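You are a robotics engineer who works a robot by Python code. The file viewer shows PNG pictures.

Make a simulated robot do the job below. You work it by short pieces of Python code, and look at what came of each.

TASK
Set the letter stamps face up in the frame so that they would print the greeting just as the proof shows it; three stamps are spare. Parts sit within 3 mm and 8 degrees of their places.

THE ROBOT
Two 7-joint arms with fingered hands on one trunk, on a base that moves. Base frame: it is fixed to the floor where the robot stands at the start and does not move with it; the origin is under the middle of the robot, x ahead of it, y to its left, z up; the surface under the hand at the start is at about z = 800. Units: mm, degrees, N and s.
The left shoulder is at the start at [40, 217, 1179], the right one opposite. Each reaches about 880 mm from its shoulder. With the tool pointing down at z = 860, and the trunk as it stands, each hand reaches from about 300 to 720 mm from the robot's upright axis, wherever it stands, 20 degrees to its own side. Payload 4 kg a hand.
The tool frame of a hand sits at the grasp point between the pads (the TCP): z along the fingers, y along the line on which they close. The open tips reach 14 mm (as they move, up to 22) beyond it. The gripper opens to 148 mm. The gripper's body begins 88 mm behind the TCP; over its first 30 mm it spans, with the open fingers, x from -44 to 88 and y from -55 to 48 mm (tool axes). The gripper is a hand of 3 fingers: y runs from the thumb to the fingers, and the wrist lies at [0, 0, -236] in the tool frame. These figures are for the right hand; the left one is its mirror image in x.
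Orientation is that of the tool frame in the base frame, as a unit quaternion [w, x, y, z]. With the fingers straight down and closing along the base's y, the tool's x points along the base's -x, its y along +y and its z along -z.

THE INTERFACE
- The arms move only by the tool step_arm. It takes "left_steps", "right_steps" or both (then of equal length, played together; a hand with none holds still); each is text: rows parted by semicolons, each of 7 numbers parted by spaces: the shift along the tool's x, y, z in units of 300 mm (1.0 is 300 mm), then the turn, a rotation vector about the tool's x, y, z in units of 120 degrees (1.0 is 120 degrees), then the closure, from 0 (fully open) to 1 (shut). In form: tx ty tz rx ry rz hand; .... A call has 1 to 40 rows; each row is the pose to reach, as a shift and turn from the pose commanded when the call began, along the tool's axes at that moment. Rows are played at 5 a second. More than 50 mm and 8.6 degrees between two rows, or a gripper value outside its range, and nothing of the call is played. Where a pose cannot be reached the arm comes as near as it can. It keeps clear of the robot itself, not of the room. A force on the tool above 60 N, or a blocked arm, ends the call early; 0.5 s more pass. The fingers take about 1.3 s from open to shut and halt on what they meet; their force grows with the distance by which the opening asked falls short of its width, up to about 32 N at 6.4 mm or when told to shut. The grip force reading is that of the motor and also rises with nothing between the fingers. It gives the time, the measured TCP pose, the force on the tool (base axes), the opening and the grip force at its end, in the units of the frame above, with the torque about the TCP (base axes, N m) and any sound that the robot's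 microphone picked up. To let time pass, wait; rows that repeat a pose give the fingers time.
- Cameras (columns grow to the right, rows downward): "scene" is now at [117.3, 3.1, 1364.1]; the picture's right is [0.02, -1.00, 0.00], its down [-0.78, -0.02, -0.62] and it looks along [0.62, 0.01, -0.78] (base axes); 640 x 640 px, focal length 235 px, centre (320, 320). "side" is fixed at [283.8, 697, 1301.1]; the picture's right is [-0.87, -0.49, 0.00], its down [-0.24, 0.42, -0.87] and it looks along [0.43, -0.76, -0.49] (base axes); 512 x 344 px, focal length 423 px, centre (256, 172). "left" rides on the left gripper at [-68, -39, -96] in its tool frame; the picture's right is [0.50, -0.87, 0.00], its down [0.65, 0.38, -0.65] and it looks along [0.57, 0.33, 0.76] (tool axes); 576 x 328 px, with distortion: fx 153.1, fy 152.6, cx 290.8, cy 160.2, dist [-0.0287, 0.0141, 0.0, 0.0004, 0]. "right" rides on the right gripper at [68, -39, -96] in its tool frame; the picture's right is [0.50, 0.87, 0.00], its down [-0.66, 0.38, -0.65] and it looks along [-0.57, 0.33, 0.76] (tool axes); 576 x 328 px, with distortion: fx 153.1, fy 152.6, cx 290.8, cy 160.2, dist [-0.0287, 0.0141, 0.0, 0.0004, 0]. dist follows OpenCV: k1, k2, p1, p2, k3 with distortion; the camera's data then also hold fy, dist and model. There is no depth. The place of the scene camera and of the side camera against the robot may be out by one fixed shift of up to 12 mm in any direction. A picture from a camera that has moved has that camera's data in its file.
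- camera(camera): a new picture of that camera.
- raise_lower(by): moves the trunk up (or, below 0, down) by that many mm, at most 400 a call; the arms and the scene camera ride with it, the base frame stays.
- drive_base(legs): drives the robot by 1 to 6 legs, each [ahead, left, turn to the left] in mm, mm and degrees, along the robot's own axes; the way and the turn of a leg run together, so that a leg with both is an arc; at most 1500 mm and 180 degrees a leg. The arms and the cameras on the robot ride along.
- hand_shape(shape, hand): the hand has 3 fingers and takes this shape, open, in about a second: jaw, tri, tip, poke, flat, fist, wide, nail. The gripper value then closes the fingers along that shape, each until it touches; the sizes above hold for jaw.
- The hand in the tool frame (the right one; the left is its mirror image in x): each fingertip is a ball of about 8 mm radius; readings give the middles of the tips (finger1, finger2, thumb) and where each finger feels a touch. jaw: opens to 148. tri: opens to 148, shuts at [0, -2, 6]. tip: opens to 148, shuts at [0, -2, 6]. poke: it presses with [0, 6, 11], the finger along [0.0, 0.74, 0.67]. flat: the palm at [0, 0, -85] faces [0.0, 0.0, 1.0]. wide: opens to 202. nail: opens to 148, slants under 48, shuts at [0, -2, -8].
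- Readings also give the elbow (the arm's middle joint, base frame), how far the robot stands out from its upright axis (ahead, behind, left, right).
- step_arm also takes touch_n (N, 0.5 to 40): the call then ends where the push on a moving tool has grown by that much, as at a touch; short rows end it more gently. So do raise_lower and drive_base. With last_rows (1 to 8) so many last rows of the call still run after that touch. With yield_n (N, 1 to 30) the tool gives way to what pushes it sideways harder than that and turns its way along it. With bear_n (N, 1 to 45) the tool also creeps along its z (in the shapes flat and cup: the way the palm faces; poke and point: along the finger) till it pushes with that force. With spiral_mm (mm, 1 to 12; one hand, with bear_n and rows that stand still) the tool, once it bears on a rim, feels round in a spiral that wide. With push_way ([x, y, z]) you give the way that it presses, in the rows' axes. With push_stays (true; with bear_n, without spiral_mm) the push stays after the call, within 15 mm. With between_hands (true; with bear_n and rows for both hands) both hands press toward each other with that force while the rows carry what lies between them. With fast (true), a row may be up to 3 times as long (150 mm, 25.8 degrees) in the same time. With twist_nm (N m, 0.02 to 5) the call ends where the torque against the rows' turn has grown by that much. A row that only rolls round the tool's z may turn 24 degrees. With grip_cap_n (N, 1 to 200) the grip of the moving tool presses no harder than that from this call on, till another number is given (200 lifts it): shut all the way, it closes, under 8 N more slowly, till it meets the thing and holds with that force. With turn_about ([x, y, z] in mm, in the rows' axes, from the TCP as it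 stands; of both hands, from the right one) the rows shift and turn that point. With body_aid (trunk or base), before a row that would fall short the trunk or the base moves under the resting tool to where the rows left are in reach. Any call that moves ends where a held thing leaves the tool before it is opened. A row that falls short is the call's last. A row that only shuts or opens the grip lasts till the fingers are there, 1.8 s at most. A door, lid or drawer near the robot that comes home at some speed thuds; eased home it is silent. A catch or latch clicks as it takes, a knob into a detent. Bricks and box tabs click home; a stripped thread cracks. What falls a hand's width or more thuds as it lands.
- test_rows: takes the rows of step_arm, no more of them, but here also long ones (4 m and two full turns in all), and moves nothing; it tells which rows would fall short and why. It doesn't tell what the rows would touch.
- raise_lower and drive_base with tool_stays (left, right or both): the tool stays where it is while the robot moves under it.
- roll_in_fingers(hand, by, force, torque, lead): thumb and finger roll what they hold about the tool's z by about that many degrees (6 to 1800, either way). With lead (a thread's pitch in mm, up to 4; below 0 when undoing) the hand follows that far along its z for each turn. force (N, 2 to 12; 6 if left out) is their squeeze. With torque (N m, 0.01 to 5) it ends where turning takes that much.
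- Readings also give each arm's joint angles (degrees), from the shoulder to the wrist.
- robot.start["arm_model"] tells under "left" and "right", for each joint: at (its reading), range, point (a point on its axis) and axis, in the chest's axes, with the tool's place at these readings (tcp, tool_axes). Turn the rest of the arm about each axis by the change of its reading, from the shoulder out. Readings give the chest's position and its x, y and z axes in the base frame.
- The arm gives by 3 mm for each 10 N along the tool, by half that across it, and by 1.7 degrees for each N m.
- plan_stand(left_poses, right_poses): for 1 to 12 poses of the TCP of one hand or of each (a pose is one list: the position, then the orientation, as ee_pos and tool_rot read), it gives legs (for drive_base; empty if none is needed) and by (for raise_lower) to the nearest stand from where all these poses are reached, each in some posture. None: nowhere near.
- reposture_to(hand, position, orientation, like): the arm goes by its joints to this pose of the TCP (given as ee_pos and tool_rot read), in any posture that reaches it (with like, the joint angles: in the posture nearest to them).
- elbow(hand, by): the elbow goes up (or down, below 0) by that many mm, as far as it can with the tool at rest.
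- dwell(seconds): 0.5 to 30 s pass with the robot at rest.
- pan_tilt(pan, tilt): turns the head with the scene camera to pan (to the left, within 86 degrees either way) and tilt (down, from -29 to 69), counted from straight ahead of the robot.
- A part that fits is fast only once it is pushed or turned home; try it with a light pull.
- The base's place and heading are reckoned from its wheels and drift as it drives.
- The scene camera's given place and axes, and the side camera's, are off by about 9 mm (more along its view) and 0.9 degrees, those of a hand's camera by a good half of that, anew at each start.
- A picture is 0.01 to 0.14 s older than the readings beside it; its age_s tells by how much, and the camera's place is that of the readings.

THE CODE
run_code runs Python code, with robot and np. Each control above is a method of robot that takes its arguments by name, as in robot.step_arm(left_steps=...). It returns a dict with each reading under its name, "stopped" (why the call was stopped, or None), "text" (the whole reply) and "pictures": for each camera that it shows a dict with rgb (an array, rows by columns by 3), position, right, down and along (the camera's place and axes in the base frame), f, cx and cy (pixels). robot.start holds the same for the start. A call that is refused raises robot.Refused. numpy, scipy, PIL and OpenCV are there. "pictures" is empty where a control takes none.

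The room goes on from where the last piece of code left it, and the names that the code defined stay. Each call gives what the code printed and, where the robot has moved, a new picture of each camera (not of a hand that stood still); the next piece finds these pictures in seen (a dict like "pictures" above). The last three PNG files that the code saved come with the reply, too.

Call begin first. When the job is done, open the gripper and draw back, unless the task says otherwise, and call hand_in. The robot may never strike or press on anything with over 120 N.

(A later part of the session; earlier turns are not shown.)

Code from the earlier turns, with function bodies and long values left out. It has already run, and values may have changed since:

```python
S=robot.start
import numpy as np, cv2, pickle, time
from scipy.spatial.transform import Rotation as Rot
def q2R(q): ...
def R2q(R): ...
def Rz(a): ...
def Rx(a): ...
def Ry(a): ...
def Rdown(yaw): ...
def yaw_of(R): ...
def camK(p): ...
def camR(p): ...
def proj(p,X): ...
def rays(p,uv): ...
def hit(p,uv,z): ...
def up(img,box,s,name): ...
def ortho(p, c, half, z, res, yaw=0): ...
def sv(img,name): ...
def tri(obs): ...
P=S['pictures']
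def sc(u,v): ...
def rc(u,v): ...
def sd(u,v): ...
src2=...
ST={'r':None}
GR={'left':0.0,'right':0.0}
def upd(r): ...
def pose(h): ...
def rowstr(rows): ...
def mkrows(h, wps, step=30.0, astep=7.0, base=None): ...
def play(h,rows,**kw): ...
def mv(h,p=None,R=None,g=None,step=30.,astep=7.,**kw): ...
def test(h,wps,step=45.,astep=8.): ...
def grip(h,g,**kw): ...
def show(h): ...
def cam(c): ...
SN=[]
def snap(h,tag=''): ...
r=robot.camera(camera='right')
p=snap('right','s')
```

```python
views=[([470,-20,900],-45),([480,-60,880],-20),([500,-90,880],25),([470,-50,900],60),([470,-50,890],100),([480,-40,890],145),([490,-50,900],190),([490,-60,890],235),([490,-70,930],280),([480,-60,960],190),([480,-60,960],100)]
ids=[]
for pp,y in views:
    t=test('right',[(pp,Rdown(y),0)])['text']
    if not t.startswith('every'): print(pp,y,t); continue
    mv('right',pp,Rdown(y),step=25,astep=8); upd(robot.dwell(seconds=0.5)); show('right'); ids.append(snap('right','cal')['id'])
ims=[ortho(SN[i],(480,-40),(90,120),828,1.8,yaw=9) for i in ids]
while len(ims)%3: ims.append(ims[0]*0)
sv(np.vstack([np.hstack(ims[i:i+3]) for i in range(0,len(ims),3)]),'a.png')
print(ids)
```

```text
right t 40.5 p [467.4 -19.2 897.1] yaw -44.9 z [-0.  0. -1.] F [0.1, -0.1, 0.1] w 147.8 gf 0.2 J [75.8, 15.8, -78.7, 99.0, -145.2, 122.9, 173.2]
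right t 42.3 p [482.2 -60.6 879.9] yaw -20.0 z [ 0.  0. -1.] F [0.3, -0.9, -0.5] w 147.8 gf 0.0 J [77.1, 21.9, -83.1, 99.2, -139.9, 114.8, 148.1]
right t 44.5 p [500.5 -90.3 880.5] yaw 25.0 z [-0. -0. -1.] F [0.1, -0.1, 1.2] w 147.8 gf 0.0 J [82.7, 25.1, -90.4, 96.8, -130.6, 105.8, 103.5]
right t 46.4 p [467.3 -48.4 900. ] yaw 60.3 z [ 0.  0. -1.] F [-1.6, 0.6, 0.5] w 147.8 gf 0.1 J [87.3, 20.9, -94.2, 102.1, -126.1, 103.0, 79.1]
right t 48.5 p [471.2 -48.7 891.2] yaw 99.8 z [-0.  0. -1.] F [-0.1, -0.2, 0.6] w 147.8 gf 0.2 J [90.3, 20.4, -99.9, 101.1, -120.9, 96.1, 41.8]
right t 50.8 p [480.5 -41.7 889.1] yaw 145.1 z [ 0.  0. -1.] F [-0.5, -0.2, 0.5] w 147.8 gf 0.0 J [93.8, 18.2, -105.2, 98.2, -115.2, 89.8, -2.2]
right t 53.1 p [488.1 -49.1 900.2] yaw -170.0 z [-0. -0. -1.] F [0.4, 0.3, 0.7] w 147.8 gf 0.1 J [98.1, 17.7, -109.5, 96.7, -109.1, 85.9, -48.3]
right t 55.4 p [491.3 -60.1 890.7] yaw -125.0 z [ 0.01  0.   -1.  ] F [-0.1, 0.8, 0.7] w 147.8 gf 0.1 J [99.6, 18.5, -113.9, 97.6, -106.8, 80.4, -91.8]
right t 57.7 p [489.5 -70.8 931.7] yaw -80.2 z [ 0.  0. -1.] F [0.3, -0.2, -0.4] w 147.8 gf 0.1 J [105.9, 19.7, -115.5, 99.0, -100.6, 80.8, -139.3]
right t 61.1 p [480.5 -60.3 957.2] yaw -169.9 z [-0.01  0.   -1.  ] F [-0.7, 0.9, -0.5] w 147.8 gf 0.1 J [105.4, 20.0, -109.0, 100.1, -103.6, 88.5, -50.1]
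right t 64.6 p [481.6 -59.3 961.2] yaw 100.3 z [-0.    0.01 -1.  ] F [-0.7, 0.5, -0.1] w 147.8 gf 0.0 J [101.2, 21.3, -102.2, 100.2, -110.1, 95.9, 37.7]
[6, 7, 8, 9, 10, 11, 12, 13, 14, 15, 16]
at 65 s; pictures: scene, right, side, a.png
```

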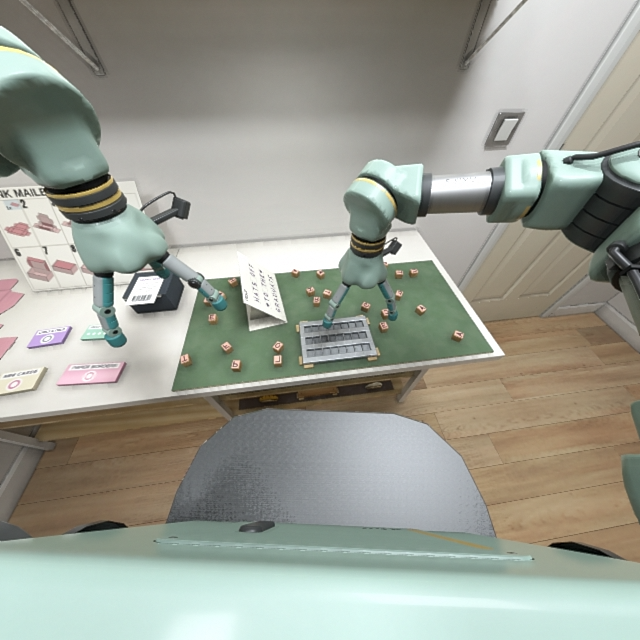

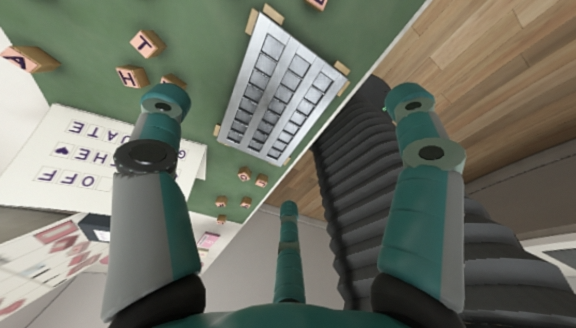

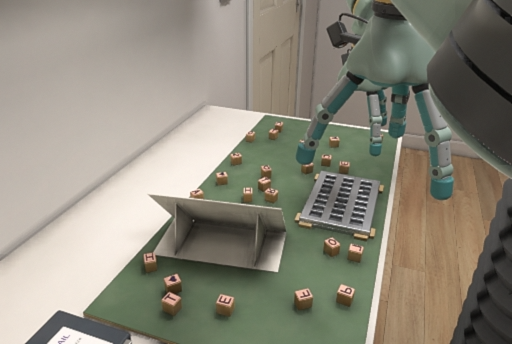

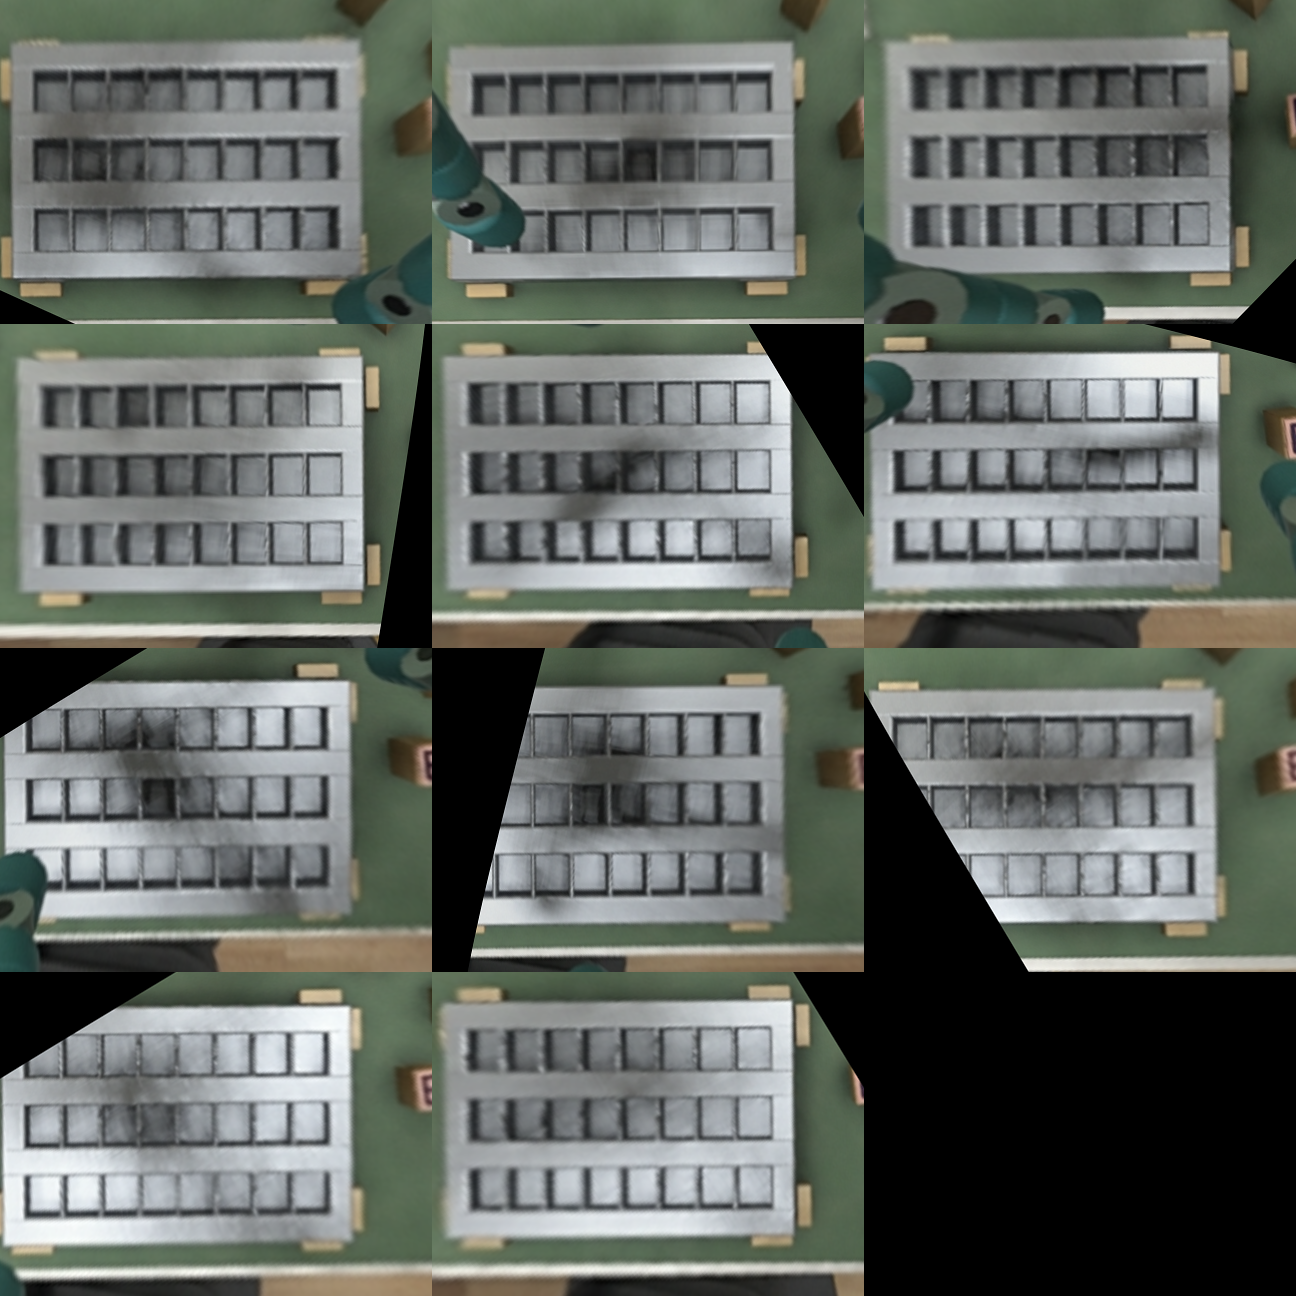

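```python
p=SN[16]
up(p['rgb'],(0,0,340,200),4,'a.png')
for nm,(u,v) in dict(top=(138,36),side=(158,47),mat=(200,60),frame=(280,50),topH=(122,72),sideH=(144,80),let=(145,45)).items(): print(nm,p['rgb'][v,u])
sv(np.vstack([np.hstack([SN[i]['rgb'] for i in r]) for r in [(6,8),(10,11),(12,13),(14,15)]]),'b.png')
for i in ids[:4]:
    p=SN[i]; print(p['tR'].T@(p['position']-p['tp']), np.degrees(Rot.from_matrix(p['tR'].T@camR(p)).as_rotvec()))
```

```text
top [229 191 175]
side [102  81  49]
mat [ 95 114  90]
frame [185 190 196]
topH [216 179 166]
sideH [99 76 48]
let [189 162 159]
[ 68.68 -38.87 -96.74] [-36.98 -21.29  57.44]
[ 69.01 -40.03 -94.66] [-36.89 -21.42  57.15]
[ 69.16 -37.47 -95.06] [-37.06 -21.4   57.32]
[ 66.27 -38.24 -94.25] [-36.85 -21.28  57.38]
at 65 s; pictures: a.png, b.png
```

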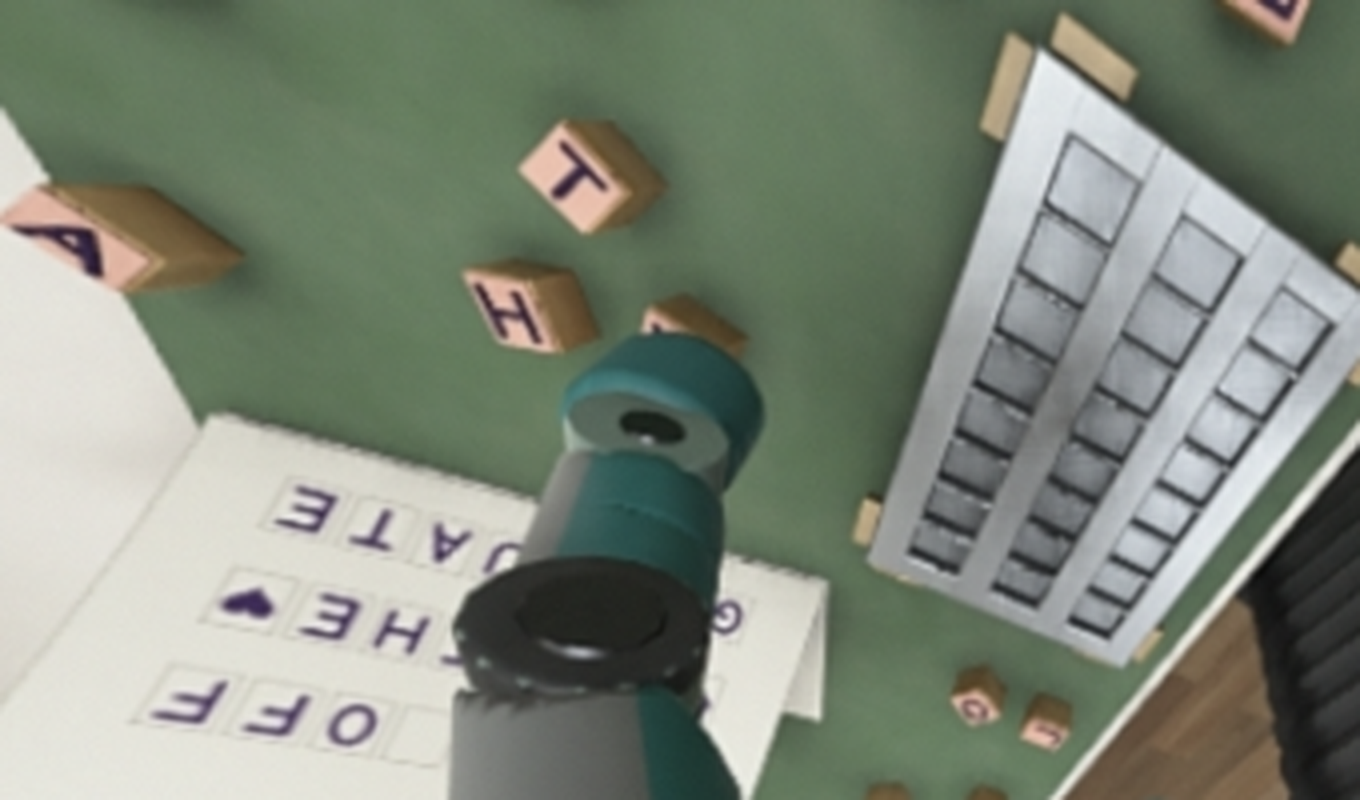

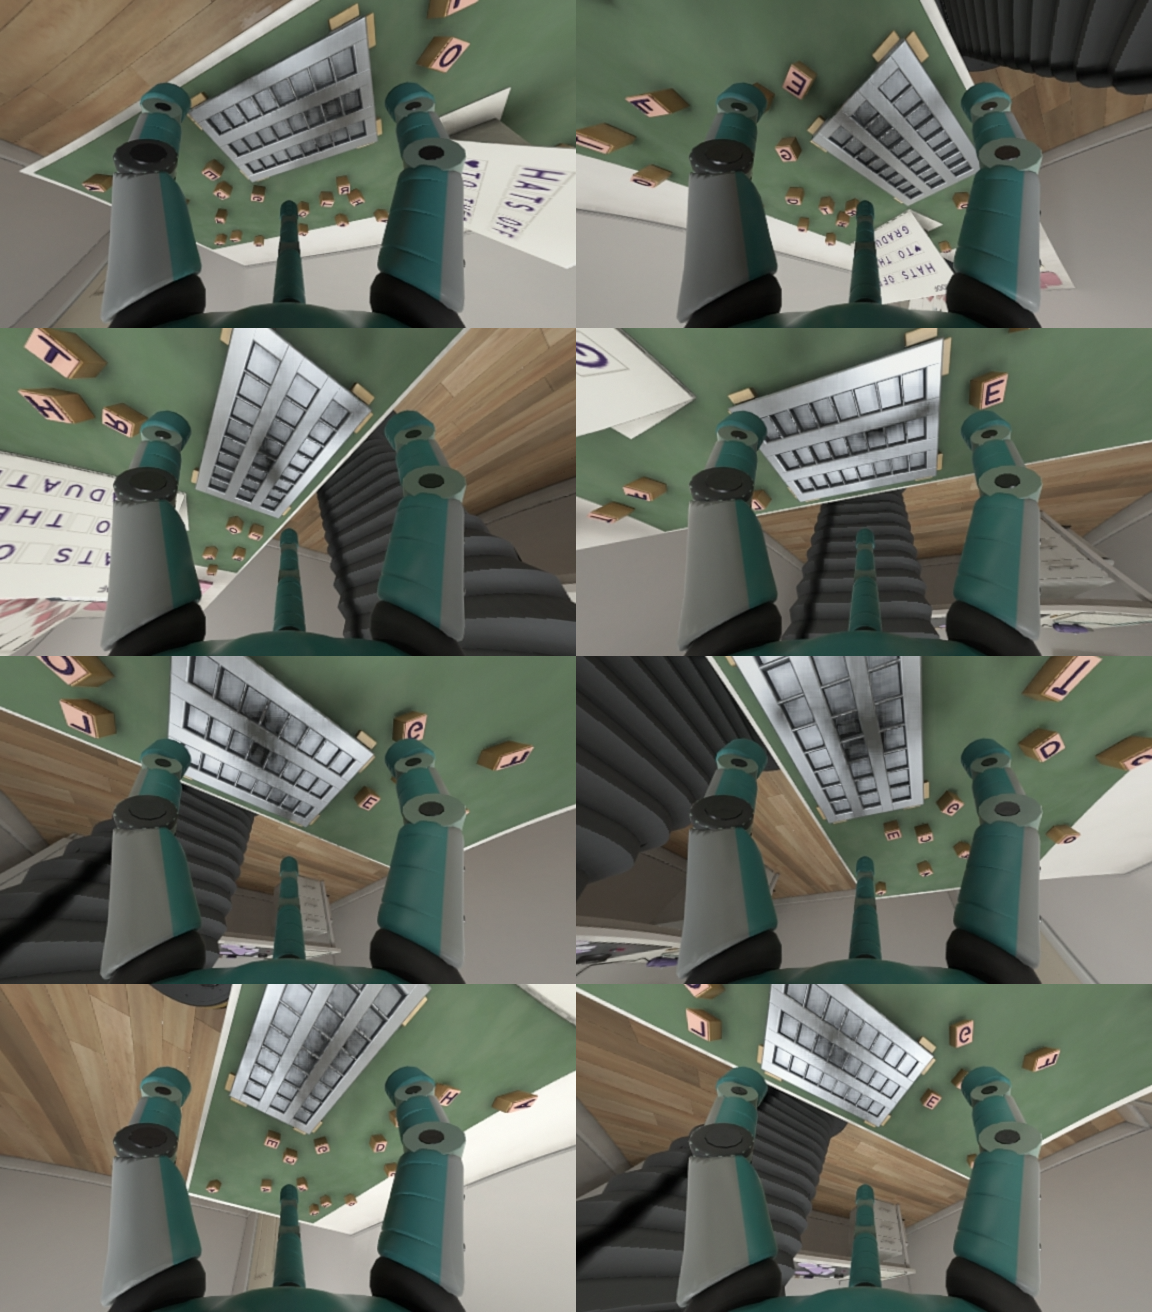

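```python
from scipy.optimize import least_squares
from scipy import ndimage as ndi
def det_tops(p,s=4):
    im=cv2.resize(p['rgb'],None,fx=s,fy=s,interpolation=cv2.INTER_CUBIC).astype(np.float32)
    R,G,B=im[...,0],im[...,1],im[...,2]
    pink=(R>150)&(R>1.1*G)&(B>0.84*G)&(R-G>20)
    pink=cv2.morphologyEx(pink.astype(np.uint8),cv2.MORPH_CLOSE,np.ones((2*s+1,2*s+1),np.uint8))
    n,lab,stt,cen=cv2.connectedComponentsWithStats(pink)
    out=[]
    for i in range(1,n):
        x,y,w,h,a=stt[i]
        if a<10*s*s or x<2*s or y<2*s or x+w>im.shape[1]-2*s or y+h>im.shape[0]-2*s: continue
        pts=np.argwhere(lab[y:y+h,x:x+w]==i)[:,::-1]+[x,y]
        hull=cv2.convexHull(pts.astype(np.int32))[:,0]
        out.append((hull+.5)/s)
    return out
def hull_world(p,hull,z):
    W=hit(p,hull,z)[:,:2].astype(np.float32)
    m=cv2.moments(W-W.mean(0)); c=np.array([m['m10']/m['m00'],m['m01']/m['m00']])+W.mean(0)
    return c,m['m00'],cv2.minAreaRect(W)
allc=[]
for p in SN:
    if p['h']!='right': continue
    for hl in det_tops(p):
        try: c,a,rc_=hull_world(p,hl,835)
        except Exception: continue
        if 150<a<450 and 350<c[0]<800 and abs(c[1])<450: allc.append((p['id'],c,a,rc_,hl))
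from scipy.cluster.hierarchy import fcluster,linkage
L=fcluster(linkage(np.array([a[1] for a in allc]),'average'),22,'distance')
for l in sorted(set(L)):
    m=[allc[i] for i in np.where(L==l)[0]]
    print(l,len(m),np.mean([x[1] for x in m],0),np.std([x[1] for x in m],0),[int(x[2]) for x in m])
```

```text
1 8 [447.62 124.44] [3.38 4.01] [272, 159, 346, 322, 158, 186, 259, 302]
2 8 [408.15 123.87] [3.48 5.19] [316, 332, 291, 304, 232, 348, 351, 314]
3 2 [531.5  317.99] [5.13 2.23] [249, 250]
4 5 [403.32 353.03] [2.49 9.65] [390, 282, 295, 441, 402]
5 5 [392.65 218.96] [3.39 3.36] [270, 305, 171, 200, 242]
6 4 [444.   261.71] [3.05 7.19] [253, 247, 339, 255]
7 4 [ 497.64 -353.35] [0.77 7.37] [346, 319, 209, 268]
8 5 [755.63 -68.74] [2.42 2.29] [294, 306, 276, 259, 298]
9 5 [735.9  108.72] [2.59 3.7 ] [263, 157, 258, 258, 352]
10 7 [734.56  24.65] [4.44 2.14] [247, 280, 238, 285, 276, 254, 355]
11 8 [666.09 -47.54] [2.92 3.89] [291, 253, 295, 213, 260, 338, 328, 303]
12 7 [654.15  55.61] [5.31 3.48] [260, 266, 273, 254, 348, 313, 329]
13 7 [611.94  32.08] [3.6  3.19] [268, 310, 318, 339, 216, 325, 340]
14 7 [643.9    0.67] [4.11 2.29] [270, 306, 281, 255, 288, 283, 349]
15 5 [ 790.72 -192.75] [4.75 6.09] [258, 290, 376, 297, 323]
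16 3 [ 743.84 -236.32] [3.16 5.77] [255, 203, 237]
17 3 [ 753.64 -287.08] [4.1 5.6] [276, 180, 208]
18 11 [ 595.1  -112.63] [2.87 4.29] [299, 329, 323, 152, 316, 327, 350, 285, 326, 320, 348]
19 6 [ 568.49 -168.02] [1.11 4.21] [301, 333, 266, 306, 293, 305]
20 10 [ 522.18 -154.92] [2.76 4.3 ] [327, 345, 315, 316, 248, 342, 322, 210, 336, 343]
21 6 [ 648.23 -217.65] [3.12 5.76] [281, 201, 351, 270, 214, 308]
22 3 [ 588.49 -271.37] [1.42 6.26] [342, 255, 260]
at 65 s; pictures: none, as the robot has not moved
```

```python
rs=[p for p in SN if p['h']=='right']
tn=np.array([68.,-39,-96]); 
Rn=Rot.from_matrix([p['tR'].T@camR(p) for p in rs]).mean().as_matrix()
print(np.mean([p['tR'].T@(p['position']-p['tp']) for p in rs],0),np.std([p['tR'].T@(p['position']-p['tp']) for p in rs],0))
print(Rn.T)
obs=[]
for (i,c,a,rc_,hl),l in zip(allc,L):
    if 240<a<370:
        uv=proj(SN[i],[c[0],c[1],835])[0]; obs.append((i,l-1,uv))
NP=L.max()
X0=np.array([np.mean([allc[i][1] for i in np.where(L==l+1)[0]],0) for l in range(NP)])
def mkcam(p,pos,R):
    q=dict(p); q['position']=pos; q['right'],q['down'],q['along']=R.T; return q
def corr(p,m,mode):
    if mode=='cam': R=camR(p); pos=p['position']; Rt=R@Rn.T
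    else: Rt=p['tR']; R=Rt@Rn; pos=p['tp']+Rt@tn
    return mkcam(p,pos+Rt@m[:3],R@Rot.from_rotvec(np.radians(m[3:6])).as_matrix())
for mode in ['cam','tcp']:
    def res(x):
        m=x[:6]; z=x[6]; X=x[7:].reshape(-1,2); cams={p['id']:corr(p,m,mode) for p in rs}
        return np.concatenate([proj(cams[i],[*X[l],z])[0]-uv for i,l,uv in obs])
    s=least_squares(res,np.r_[np.zeros(6),835,X0.ravel()],loss='soft_l1',f_scale=0.5)
    e=np.linalg.norm(s.fun.reshape(-1,2),axis=1)
    print(mode,s.x[:7],np.median(e),np.sqrt(np.mean(e**2)))
    for p in rs: print(p['id'],s.fun.reshape(-1,2)[[o[0]==p['id'] for o in obs]].mean(0),end='; ')
    print()
```

```text
[ 68.05 -38.89 -95.06] [1.14 1.34 1.22]
[[ 0.5   0.87  0.  ]
 [-0.66  0.38 -0.65]
 [-0.57  0.33  0.76]]
cam [ -1.     1.14 -60.77  -0.5    0.28   0.45 893.91] 0.44891295258827374 0.6601522374531957
0 [0.31 0.22]; 4 [-0.35 -0.21]; 5 [0.12 0.08]; 6 [ 0.24 -0.68]; 7 [0.26 0.25]; 8 [0.01 0.27]; 9 [ 0.13 -0.07]; 10 [-0.03 -0.11]; 11 [0.13 0.22]; 12 [-0.14  0.78]; 13 [ 0.   -0.58]; 14 [-0.9   0.33]; 15 [ 0.12 -0.6 ]; 16 [-0.02 -0.16]; 
tcp [ -1.18   1.39 -94.3   -0.46   0.44   0.01 928.9 ] 0.36061332004053137 0.5576504943719506
0 [-0.01 -0.14]; 4 [0.03 0.29]; 5 [ 0.09 -0.26]; 6 [0.05 0.35]; 7 [-0.39 -0.02]; 8 [0.24 0.43]; 9 [-0.14 -0.25]; 10 [0.23 0.04]; 11 [ 0.22 -0.01]; 12 [0.29 0.24]; 13 [ 0.07 -0.17]; 14 [ 0.04 -0.39]; 15 [-0.46  0.15]; 16 [0.43 0.24];
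at 65 s; pictures: none, as the robot has not moved
```

```python
sdp=S['pictures']['side']
for uv in [(452,340),(470,280),(490,215),(505,170)]:
    v=rays(sdp,uv)[0]; o=sdp['position']; t=-(o[:2]@v[:2])/(v[:2]@v[:2]); print(uv,o+t*v, 'at y=0',o+v*(-o[1]/v[1]))
def P7(p,y): return list(map(float,p))+R2q(Rdown(y))
for pts in [[(790,-193)],[(755,-69)],[(736,109)],[(790,-193),(755,-69),(736,109),(754,-287),(440,-110),(430,40)],[(403,353),(531,318),(660,330),(440,-110),(430,40)]]:
    r=robot.plan_stand(right_poses=[P7((*q,835),0) for q in pts]); print(pts,r['text'])
sv(np.vstack([np.hstack([SN[i]['rgb'] for i in r]) for r in [(9,16),(0,1)]]),'b.png')
```

```text
(452, 340) [222.34 -19.08 573.42] at y=0 [223.98   0.   592.81]
(470, 280) [225.31 -18.42 737.77] at y=0 [226.81   0.   752.27]
(490, 215) [227.25 -17.97 885.33] at y=0 [228.67   0.   895.78]
(505, 170) [226.83 -18.07 973.12] at y=0 [228.27   0.   981.41]
[(790, -193)] legs: [[225.0, -75.0, 0.0], [0.0, 0.0, 15.0]]
by: -200.0
[(755, -69)] legs: [[150.0, 75.0, 0.0], [0.0, 0.0, 15.0]]
by: -200.0
[(736, 109)] legs: [[150.0, 225.0, 0.0], [0.0, 0.0, 15.0]]
by: -200.0
[(790, -193), (755, -69), (736, 109), (754, -287), (440, -110), (430, 40)] legs: [[150.0, -75.0, 0.0], [0.0, 0.0, 30.0]]
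by: -300.0
[(403, 353), (531, 318), (660, 330), (440, -110), (430, 40)] legs: [[75.0, 375.0, 0.0], [0.0, 0.0, 15.0]]
by: 0.0
at 65 s; pictures: scene, side, b.png
```

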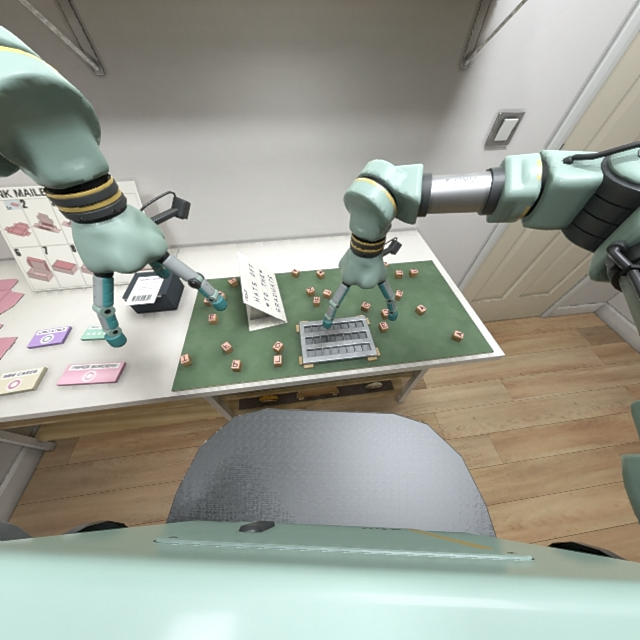

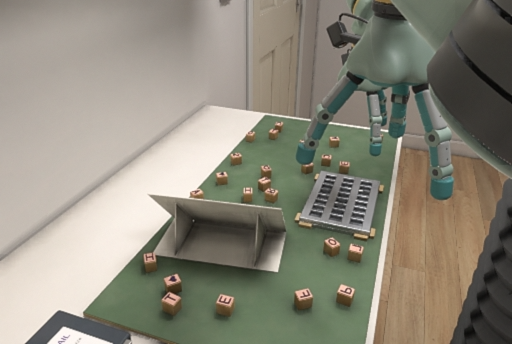

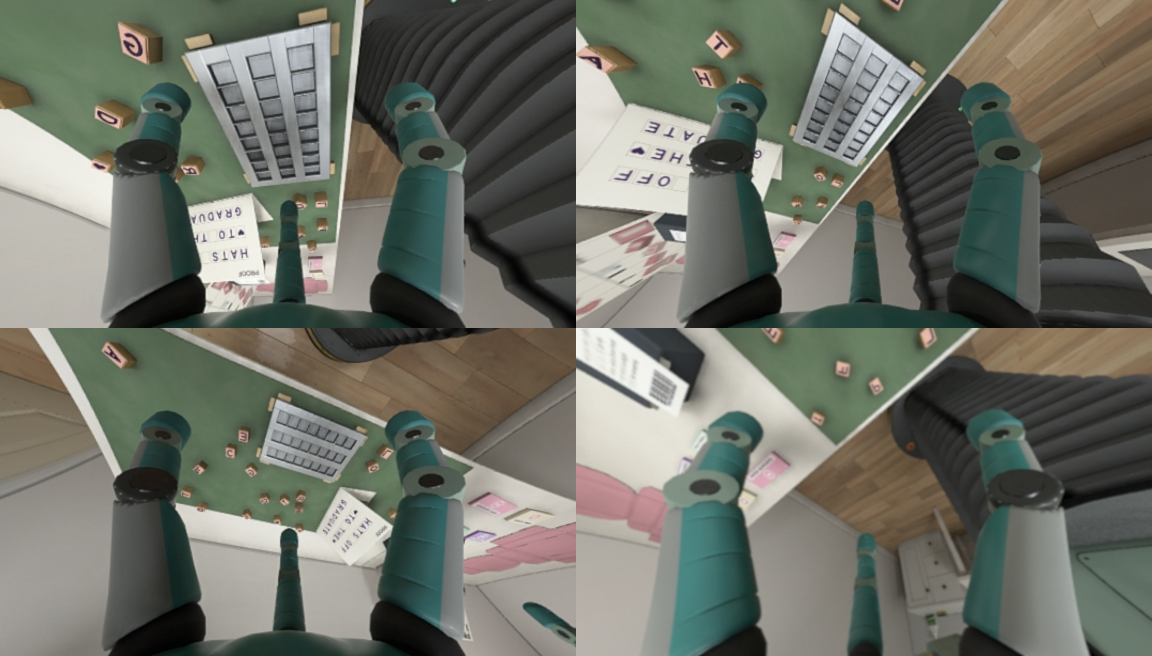

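```python
src3 = r'''
CMD={}
RES={'left':[],'right':[]}
def sync(h):
    CMD[h]=pose(h); RES[h].clear()
def cpose(h): return CMD[h][0].copy(),CMD[h][1].copy()
def play(h,rows,**kw):
    r=robot.step_arm(**{h+'_steps':rowstr(rows)},**kw); GR[h]=rows[-1][6]
    upd(r); p,R=CMD[h]; w=np.array(rows[-1])
    CMD[h]=(p+R@w[:3]*300, R@Rot.from_rotvec(np.radians(w[3:6]*120)).as_matrix())
    if r.get('stopped') or 'bear_n' in kw: sync(h)
    else:
        pm,Rm=pose(h); d=pm-CMD[h][0]; dr=np.degrees(Rot.from_matrix(Rm@CMD[h][1].T).as_rotvec())
        RES[h].append(np.r_[d,dr])
        if np.linalg.norm(d)>6 or np.linalg.norm(dr)>2: print('OFF',d,dr)
    return r
def mv(h,p=None,R=None,g=None,step=30.,astep=7.,**kw):
    return play(h,mkrows(h,[(p,R,g)],step,astep,base=cpose(h)),**kw)
def path(h,wps,step=30.,astep=7.,**kw):
    return play(h,mkrows(h,wps,step,astep,base=cpose(h)),**kw)
def test(h,wps,step=45.,astep=8.):
    rows=[]; p0,Rs=cpose(h)
    rr=mkrows(h,wps,step,astep,base=(p0,Rs))
    if len(rr)>40: rr=[rr[int(i)] for i in np.linspace(0,len(rr)-1,40)]
    return robot.test_rows(**{h+'_steps':rowstr(rr)})
def snap(h,tag=''):
    r=robot.camera(camera=h); p=dict(r['pictures'][h])
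    if h in('left','right'):
        p['tp'],p['tR']=pose(h); p['cp'],p['cR']=cpose(h); p['tips']=np.array(ST['r'][h+'_fingertips']); p['w']=ST['r'][h+'_gripper_width']; p['J']=ST['r'][h+'_joint angles']; p['chest']=(ST['r']['chest position'],ST['r']['chest axes'])
    p['h']=h; p['tag']=tag; p['id']=len(SN); SN.append(p); return p
'''
open('h3.py','w').write(src3); exec(src3)
sync('right'); sync('left')
def Rt(yaw,tilt,az=0):
    # tilt>0: the camera looks more straight down
    ax=np.array([0.5,0.866,0]); ax=Rz(az)@ax
    return Rdown(yaw)@Rot.from_rotvec(np.radians(tilt)*ax).as_matrix()
print((Rt(0,40)@Rn)[:,2])
views=[([520,-60,935],Rt(100,25)),([530,-70,925],Rt(100,-15)),([540,-80,930],Rt(60,20,90)),([530,-60,930],Rt(20,-20,90)),([520,-60,935],Rt(0,25)),([520,-70,920],Rt(0,-15)),([530,-90,900],Rt(0,0)),([560,-120,890],Rt(30,0)),([580,-150,890],Rt(80,0)),([580,-150,890],Rt(150,0)),([540,-120,935],Rt(170,25)),([520,-80,925],Rt(200,-15)),([550,-100,935],Rt(240,25))]
ids2=[]
for pp,R in views:
    t=test('right',[(pp,R,0)])['text']
    if not t.startswith('every'): print(pp,t); continue
    mv('right',pp,R,step=25,astep=8); upd(robot.dwell(seconds=0.5)); p=snap('right','cal'); ids2.append(p['id'])
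    print(p['id'],p['tp']-p['cp'],p['position']-p['cp']-p['cR']@tn,np.degrees(Rot.from_matrix(p['tR']@p['cR'].T).as_rotvec()),np.degrees(Rot.from_matrix(camR(p)@Rn.T@p['cR'].T).as_rotvec()),ST['r']['chest position'])
```

```text
[ 0.01  0.01 -1.  ]
17 [ 1.1 -1.2 -0.6] [-1.12  2.09 -1.13] [-0.27 -0.08 -0.04] [-0.41 -0.16 -0.05] [3.8, 2.1, 1179.1]
18 [-0.4  1.2  0. ] [-2.57  0.68 -0.54] [ 0.15 -0.21 -0.13] [ 0.06 -0.1  -0.14] [5.4, 1.1, 1179.1]
19 [-0.6 -1.9  0.1] [-2.22 -0.11 -0.99] [-0.05 -0.18 -0.3 ] [-0.01 -0.05 -0.27] [5.1, 0.7, 1179.8]
20 [-0.6 -0.6  1.4] [-2.7   3.01 -0.33] [-0.28 -0.24 -0.24] [-0.26 -0.26 -0.21] [5.1, 0.0, 1172.4]
21 [1.2 0.9 0.4] [-1.2   2.24 -1.23] [-0.38 -0.3  -0.25] [-0.51 -0.52 -0.26] [5.6, 0.2, 1172.4]
22 [-1.4 -0.6 -0.8] [-2.5   0.69 -1.24] [-0.11 -0.21 -0.26] [-0.15 -0.3  -0.33] [5.7, 0.7, 1173.0]
23 [-0.7  0.1  2. ] [-0.7 -0.2 -0.6] [-0.11 -0.11 -0.23] [-0.01 -0.13 -0.18] [6.0, 1.0, 1173.0]
24 [-0.6 -1.5  1. ] [-2.21  0.07  0.4 ] [ 0.06 -0.22 -0.34] [-0.17 -0.17 -0.24] [6.0, 0.9, 1173.0]
25 [-0.2  0.1  0.6] [-2.2   1.84 -0.5 ] [-0.1  -0.24 -0.07] [-0.09 -0.24 -0.02] [6.1, 0.8, 1173.0]
26 [-1.4 -1.   0.7] [-2.19  1.73  0.8 ] [-0.17 -0.19 -0.27] [-0.21  0.05 -0.44] [6.1, 0.8, 1173.0]
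27 [-0.2 -1.1 -1. ] [-2.51  0.99 -2.93] [-0.01 -0.29 -0.37] [-0.06 -0.27 -0.5 ] [5.5, 0.6, 1173.0]
28 [ 0.1  0.7 -1. ] [-2.11  0.71 -0.34] [-0.05 -0.49 -0.09] [-0.1  -0.42 -0.13] [6.7, 2.1, 1172.7]
29 [-0.2 -3.4 -0.4] [-2.23 -0.68 -1.43] [-0.4  -0.5  -0.48] [-0.31 -0.45 -0.41] [4.7, 0.4, 1174.6]
at 93 s; pictures: scene, right, side
```

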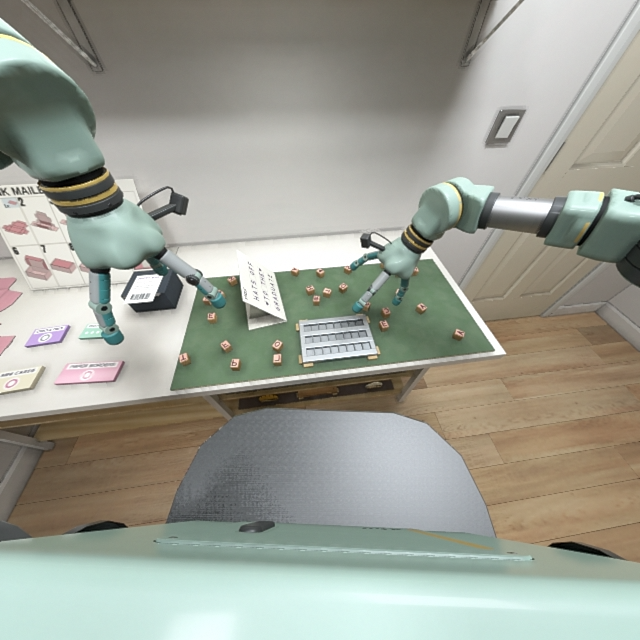

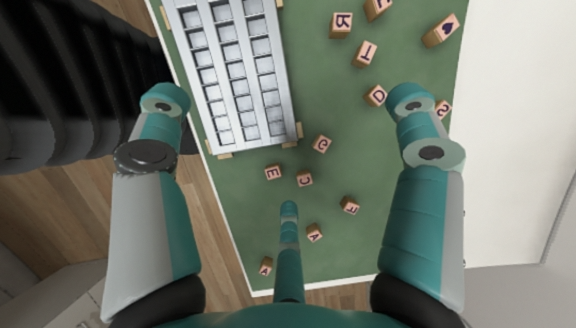

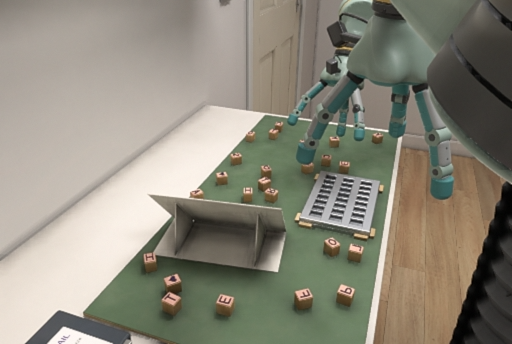

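```python
rs=[p for p in SN if p['h']=='right']
obs=[]
for p in rs:
    for hl in det_tops(p):
        try: c,a,rc_=hull_world(p,hl,835)
        except Exception: continue
        d=np.linalg.norm(X0-c,axis=1); l=d.argmin()
        if d[l]<16 and 255<a<390: obs.append((p['id'],l,proj(p,[c[0],c[1],835])[0]))
print(len(obs))
def corr(p,m,mode):
    if mode=='cam': R=camR(p); pos=p['position']; Rt_=R@Rn.T
    elif mode=='tcp': Rt_=p['tR']; R=Rt_@Rn; pos=p['tp']+Rt_@tn
    else: Rt_=p['cR']; R=Rt_@Rn; pos=p['cp']+Rt_@tn
    return mkcam(p,pos+Rt_@m[:3],R@Rot.from_rotvec(np.radians(m[3:6])).as_matrix())
def BA(mode,use,free=False):
    ob=[o for o in obs if o[0] in use]; nv=len(use)
    oi=np.array([o[0] for o in ob]); ol=np.array([o[1] for o in ob]); ouv=np.array([o[2] for o in ob])
    def res(x):
        m=x[:6]; z=x[6]; X=np.c_[x[7:7+2*NP].reshape(-1,2),np.full(NP,z)]; out=np.zeros((len(ob),2)); D=x[7+2*NP:].reshape(-1,6)
        for k,i in enumerate(use):
            c=corr(SN[i],m,mode)
            if free: c=mkcam(c,c['position']+D[k,:3],Rot.from_rotvec(np.radians(D[k,3:])).as_matrix()@camR(c))
            w=oi==i
            if w.any(): out[w]=proj(c,X[ol[w]])-ouv[w]
        return np.r_[out.ravel(),(X[:,:2]-X0).ravel()*1e-3,(D*np.array([.2/.7]*3+[.2/.12]*3)).ravel()]
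    s=least_squares(res,np.r_[np.zeros(6),835,X0.ravel(),np.zeros(6*nv if free else 0)],loss='soft_l1',f_scale=0.4)
    e=np.linalg.norm(s.fun[:2*len(ob)].reshape(-1,2),axis=1)
    print(mode,free,s.x[:7],'med',np.median(e),'rms',np.sqrt(np.mean(e**2)))
    return s
for mode in ['cam','tcp','cmd']:
    s=BA(mode,ids2); s=BA(mode,ids2,True); print(s.x[7+2*NP:].reshape(-1,6).std(0))
allid=[p['id'] for p in rs]
s1=BA('tcp',allid,True); s2=BA('cam',allid,True)
print(s1.x[7+2*NP:].reshape(-1,6).std(0),s2.x[7+2*NP:].reshape(-1,6).std(0))
print(np.c_[s1.x[7:7+2*NP].reshape(-1,2),s2.x[7:7+2*NP].reshape(-1,2)])
```

```text
212
cam False [ -1.28   2.1    4.35  -0.29   0.39   0.06 829.24] med 0.5317462841434542 rms 0.8757466072866148
cam True [ -0.65   1.52   4.04  -0.48   0.41   0.11 829.82] med 0.1327016548847727 rms 0.24462851281771586
[0.4  0.61 0.84 0.09 0.06 0.05]
tcp False [ -0.52   1.84   3.7   -0.42   0.15   0.37 830.13] med 0.49671172331098407 rms 0.788538386887681
tcp True [ -0.96   1.47   3.93  -0.49   0.29   0.29 830.65] med 0.14093182512150418 rms 0.24726081371375774
[0.46 0.59 0.75 0.07 0.05 0.06]
cmd False [  0.65   1.29   0.81  -0.51   0.21   0.47 829.94] med 0.5263885049512728 rms 0.8847956202031103
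cmd True [ -0.29   1.15   1.37  -0.54   0.39   0.12 831.37] med 0.13546327416084908 rms 0.2491579779028743
[0.55 0.51 0.57 0.13 0.06 0.14]
tcp True [ -0.88   1.31   3.32  -0.48   0.33   0.28 830.93] med 0.13353280206029128 rms 0.25889916893028053
cam True [ -1.05   1.44   4.01  -0.48   0.39   0.23 830.08] med 0.1416204507946623 rms 0.2609489322943775
[0.43 0.5  0.69 0.09 0.06 0.07] [0.55 0.59 0.81 0.07 0.06 0.05]
[[ 447.8   131.44  446.86  131.63]
 [ 407.07  126.82  406.36  126.9 ]
 [ 531.5   317.99  531.5   317.99]
 [ 401.05  365.3   400.22  363.69]
 [ 389.74  229.41  389.05  228.74]
 [ 442.22  268.23  441.17  267.56]
 [ 501.27 -359.02  500.71 -356.18]
 [ 765.87  -66.32  763.82  -64.8 ]
 [ 748.71  115.95  746.62  116.63]
 [ 743.98   29.16  741.89   30.26]
 [ 672.66  -46.78  670.98  -45.43]
 [ 659.74   58.15  657.99   58.96]
 [ 616.25   36.36  614.68   37.2 ]
 [ 650.09    4.24  648.42    5.25]
 [ 800.31 -195.97  798.34 -193.88]
 [ 753.28 -240.14  751.71 -237.96]
 [ 762.13 -292.33  760.45 -289.92]
 [ 599.17 -113.33  597.87 -111.8 ]
 [ 573.81 -169.72  572.66 -167.99]
 [ 524.72 -157.07  523.78 -155.46]
 [ 653.02 -222.39  651.71 -220.39]
 [ 593.62 -278.55  592.48 -276.09]]
at 93 s; pictures: none, as the robot has not moved
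```

```python
MC={'right':s1.x[:6].copy()}; ZT=s1.x[6]; XS=s1.x[7:7+2*NP].reshape(-1,2).copy()
D=s1.x[7+2*NP:].reshape(-1,6)
CV={}
for k,i in enumerate(allid):
    c=corr(SN[i],MC['right'],'tcp'); CV[i]=mkcam(c,c['position']+D[k,:3],Rot.from_rotvec(np.radians(D[k,3:])).as_matrix()@camR(c))
# finger mask of the open hand
st_=np.array([SN[i]['rgb'] for i in allid]).astype(np.float32)
teal=((st_[...,2]>st_[...,0]*1.3)&(st_[...,1]>st_[...,0]*1.3)).mean(0)>0.5
FM=np.zeros((328,576),np.uint8)
for poly in [[(140,80),(196,80),(180,170),(208,280),(208,328),(95,328),(108,150),(136,125)],[(383,78),(440,80),(442,130),(470,145),(468,328),(366,328),(368,275),(396,165)],[(278,198),(300,198),(308,328),(270,328)],[(200,300),(380,300),(380,328),(200,328)]]:
    cv2.fillPoly(FM,[np.array(poly)],1)
FM=cv2.dilate(FM,np.ones((5,5),np.uint8))
def orthoM(c,*a,**k):
    q=dict(c); q['rgb']=np.dstack([c['rgb'],np.where(FM>0,0,255).astype(np.uint8)])
    o=ortho(q,*a,**k).astype(np.float32); return o[...,:3],o[...,3]>250
def fuse(views,c,half,z,res,yaw=0):
    st=[]
    for i in views:
        o,m=orthoM(CV[i],c,half,z,res,yaw); o[~m]=np.nan; st.append(o)
    return np.array(st)
import warnings; warnings.filterwarnings('ignore')
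fv=[5,6,7,8,9,10,11,12,13,14,17,18,19,20,21,22,23,27,28]
for z in [812,814,816,818,820,822,824]:
    st=fuse(fv,(485,-40),(80,110),z,1.5,9)[...,0]
    m=np.nanmedian(st,0); gx,gy=np.gradient(m); print(z,np.nanmean(gx**2+gy**2))
sv(np.nan_to_num(np.nanmedian(fuse(fv,(485,-40),(80,110),818,6,9),0)),'a.png')
tiles=[]
for l in range(NP):
    vs=sorted([o[0] for o in obs if o[1]==l],key=lambda i:np.linalg.norm(CV[i]['position'][:2]-XS[l]))[:4]
    tiles.append(np.nan_to_num(np.nanmean(fuse(vs,XS[l],18,ZT,5),0)) if vs else np.zeros((180,180,3)))
while len(tiles)%6: tiles.append(tiles[0]*0)
sv(np.vstack([np.hstack(tiles[i:i+6]) for i in range(0,len(tiles),6)]),'b.png')
```

```text
812 41.978546
814 48.117146
816 58.317337
818 65.0698
820 68.082146
822 72.23443
824 77.802895
at 93 s; pictures: a.png, b.png
```

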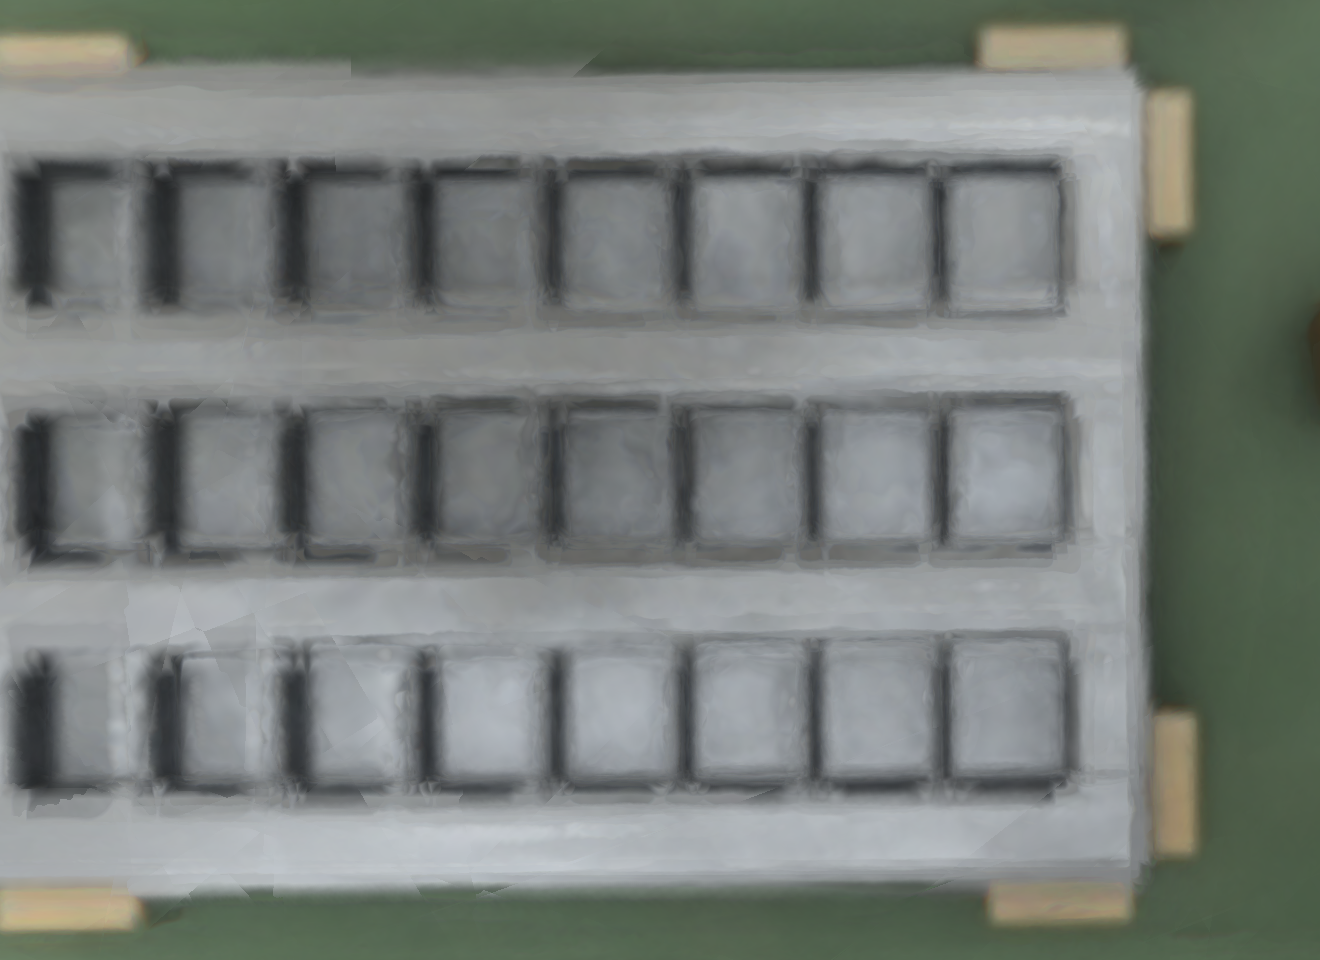

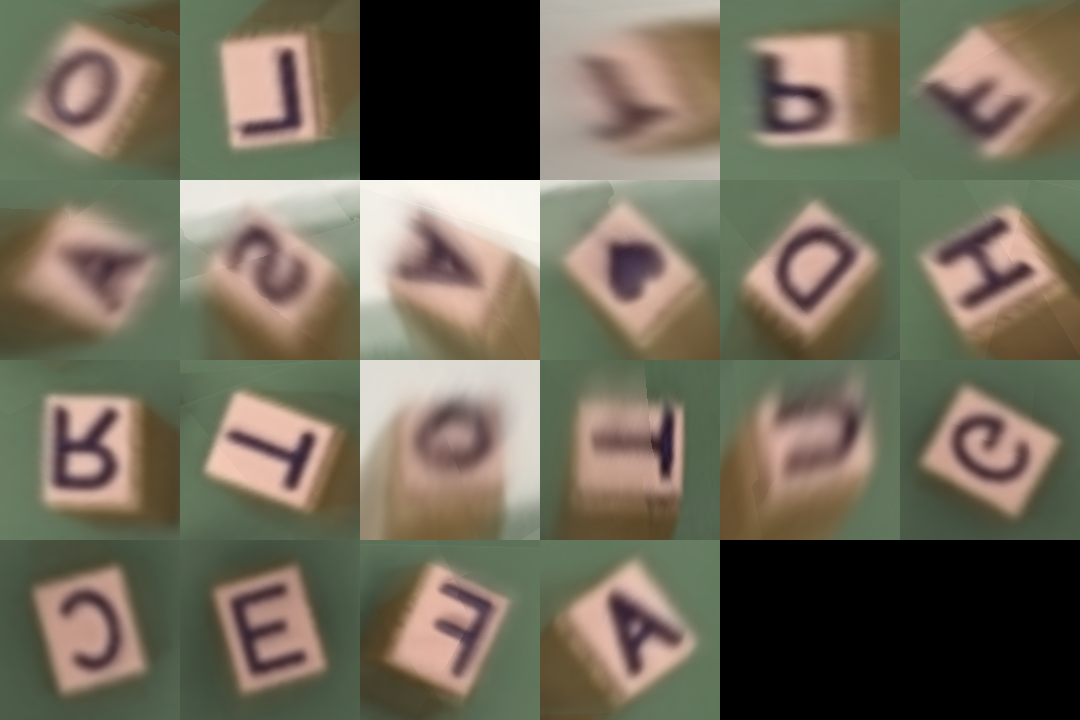

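```python
FR=dict(c=np.array([486.,-17.]),yaw=9.5)
def f2w(v,u,z,FR_=None):
    F=FR if FR_ is None else FR_
    cs,sn=np.cos(np.radians(F['yaw'])),np.sin(np.radians(F['yaw']))
    v,u,z=np.broadcast_arrays(np.array(v,float),np.array(u,float),np.array(z,float))
    return np.stack([F['c'][0]+cs*v-sn*u,F['c'][1]+sn*v+cs*u,z],-1)
def w2f(X,FR_=None):
    F=FR if FR_ is None else FR_
    cs,sn=np.cos(np.radians(F['yaw'])),np.sin(np.radians(F['yaw']))
    X=np.array(X,float); dx=X[...,0]-F['c'][0]; dy=X[...,1]-F['c'][1]
    return np.stack([cs*dx+sn*dy,-sn*dx+cs*dy,X[...,2]],-1)
tiles=[]
for z in [823,826]:
    tiles.append(np.nan_to_num(np.nanmedian(fuse(fv,FR['c'],(75,130),z,4,FR['yaw']),0)))
sv(np.vstack(tiles),'a.png')
up(SN[25]['rgb'],(130,0,450,220),4,'b.png')
for i in fv+[24,25,26,29]: print(i,w2f(CV[i]['position']))
```

```text
5 [-83.29 -56.88 983.18]
6 [-87.98  33.39 989.99]
7 [-87.93 -43.17 972.15]
8 [ -52.32 -128.38  973.39]
9 [ -36.89 -103.77  992.47]
10 [ 18.51 -96.44 983.98]
11 [ 65.05 -43.85 982.59]
12 [ 64.17   7.49 992.83]
13 [ 17.27  30.75 982.61]
14 [ -42.78   12.93 1023.16]
17 [  41.8   -75.42 1051.58]
18 [  82.88 -144.3   994.41]
19 [  59.75 -152.59 1016.97]
20 [ -44.94  -74.11 1017.13]
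21 [  -2.27  -56.4  1052.32]
22 [-69.31 -91.39 989.31]
23 [ -41.87 -104.99  993.78]
27 [  65.11 -106.85 1051.81]
28 [ 97.7   -4.6  995.05]
24 [   4.39 -173.01  981.95]
25 [  82.14 -222.59  983.61]
26 [ 145.27 -160.77  983.87]
29 [  54.04  -64.39 1051.3 ]
at 93 s; pictures: a.png, b.png
```

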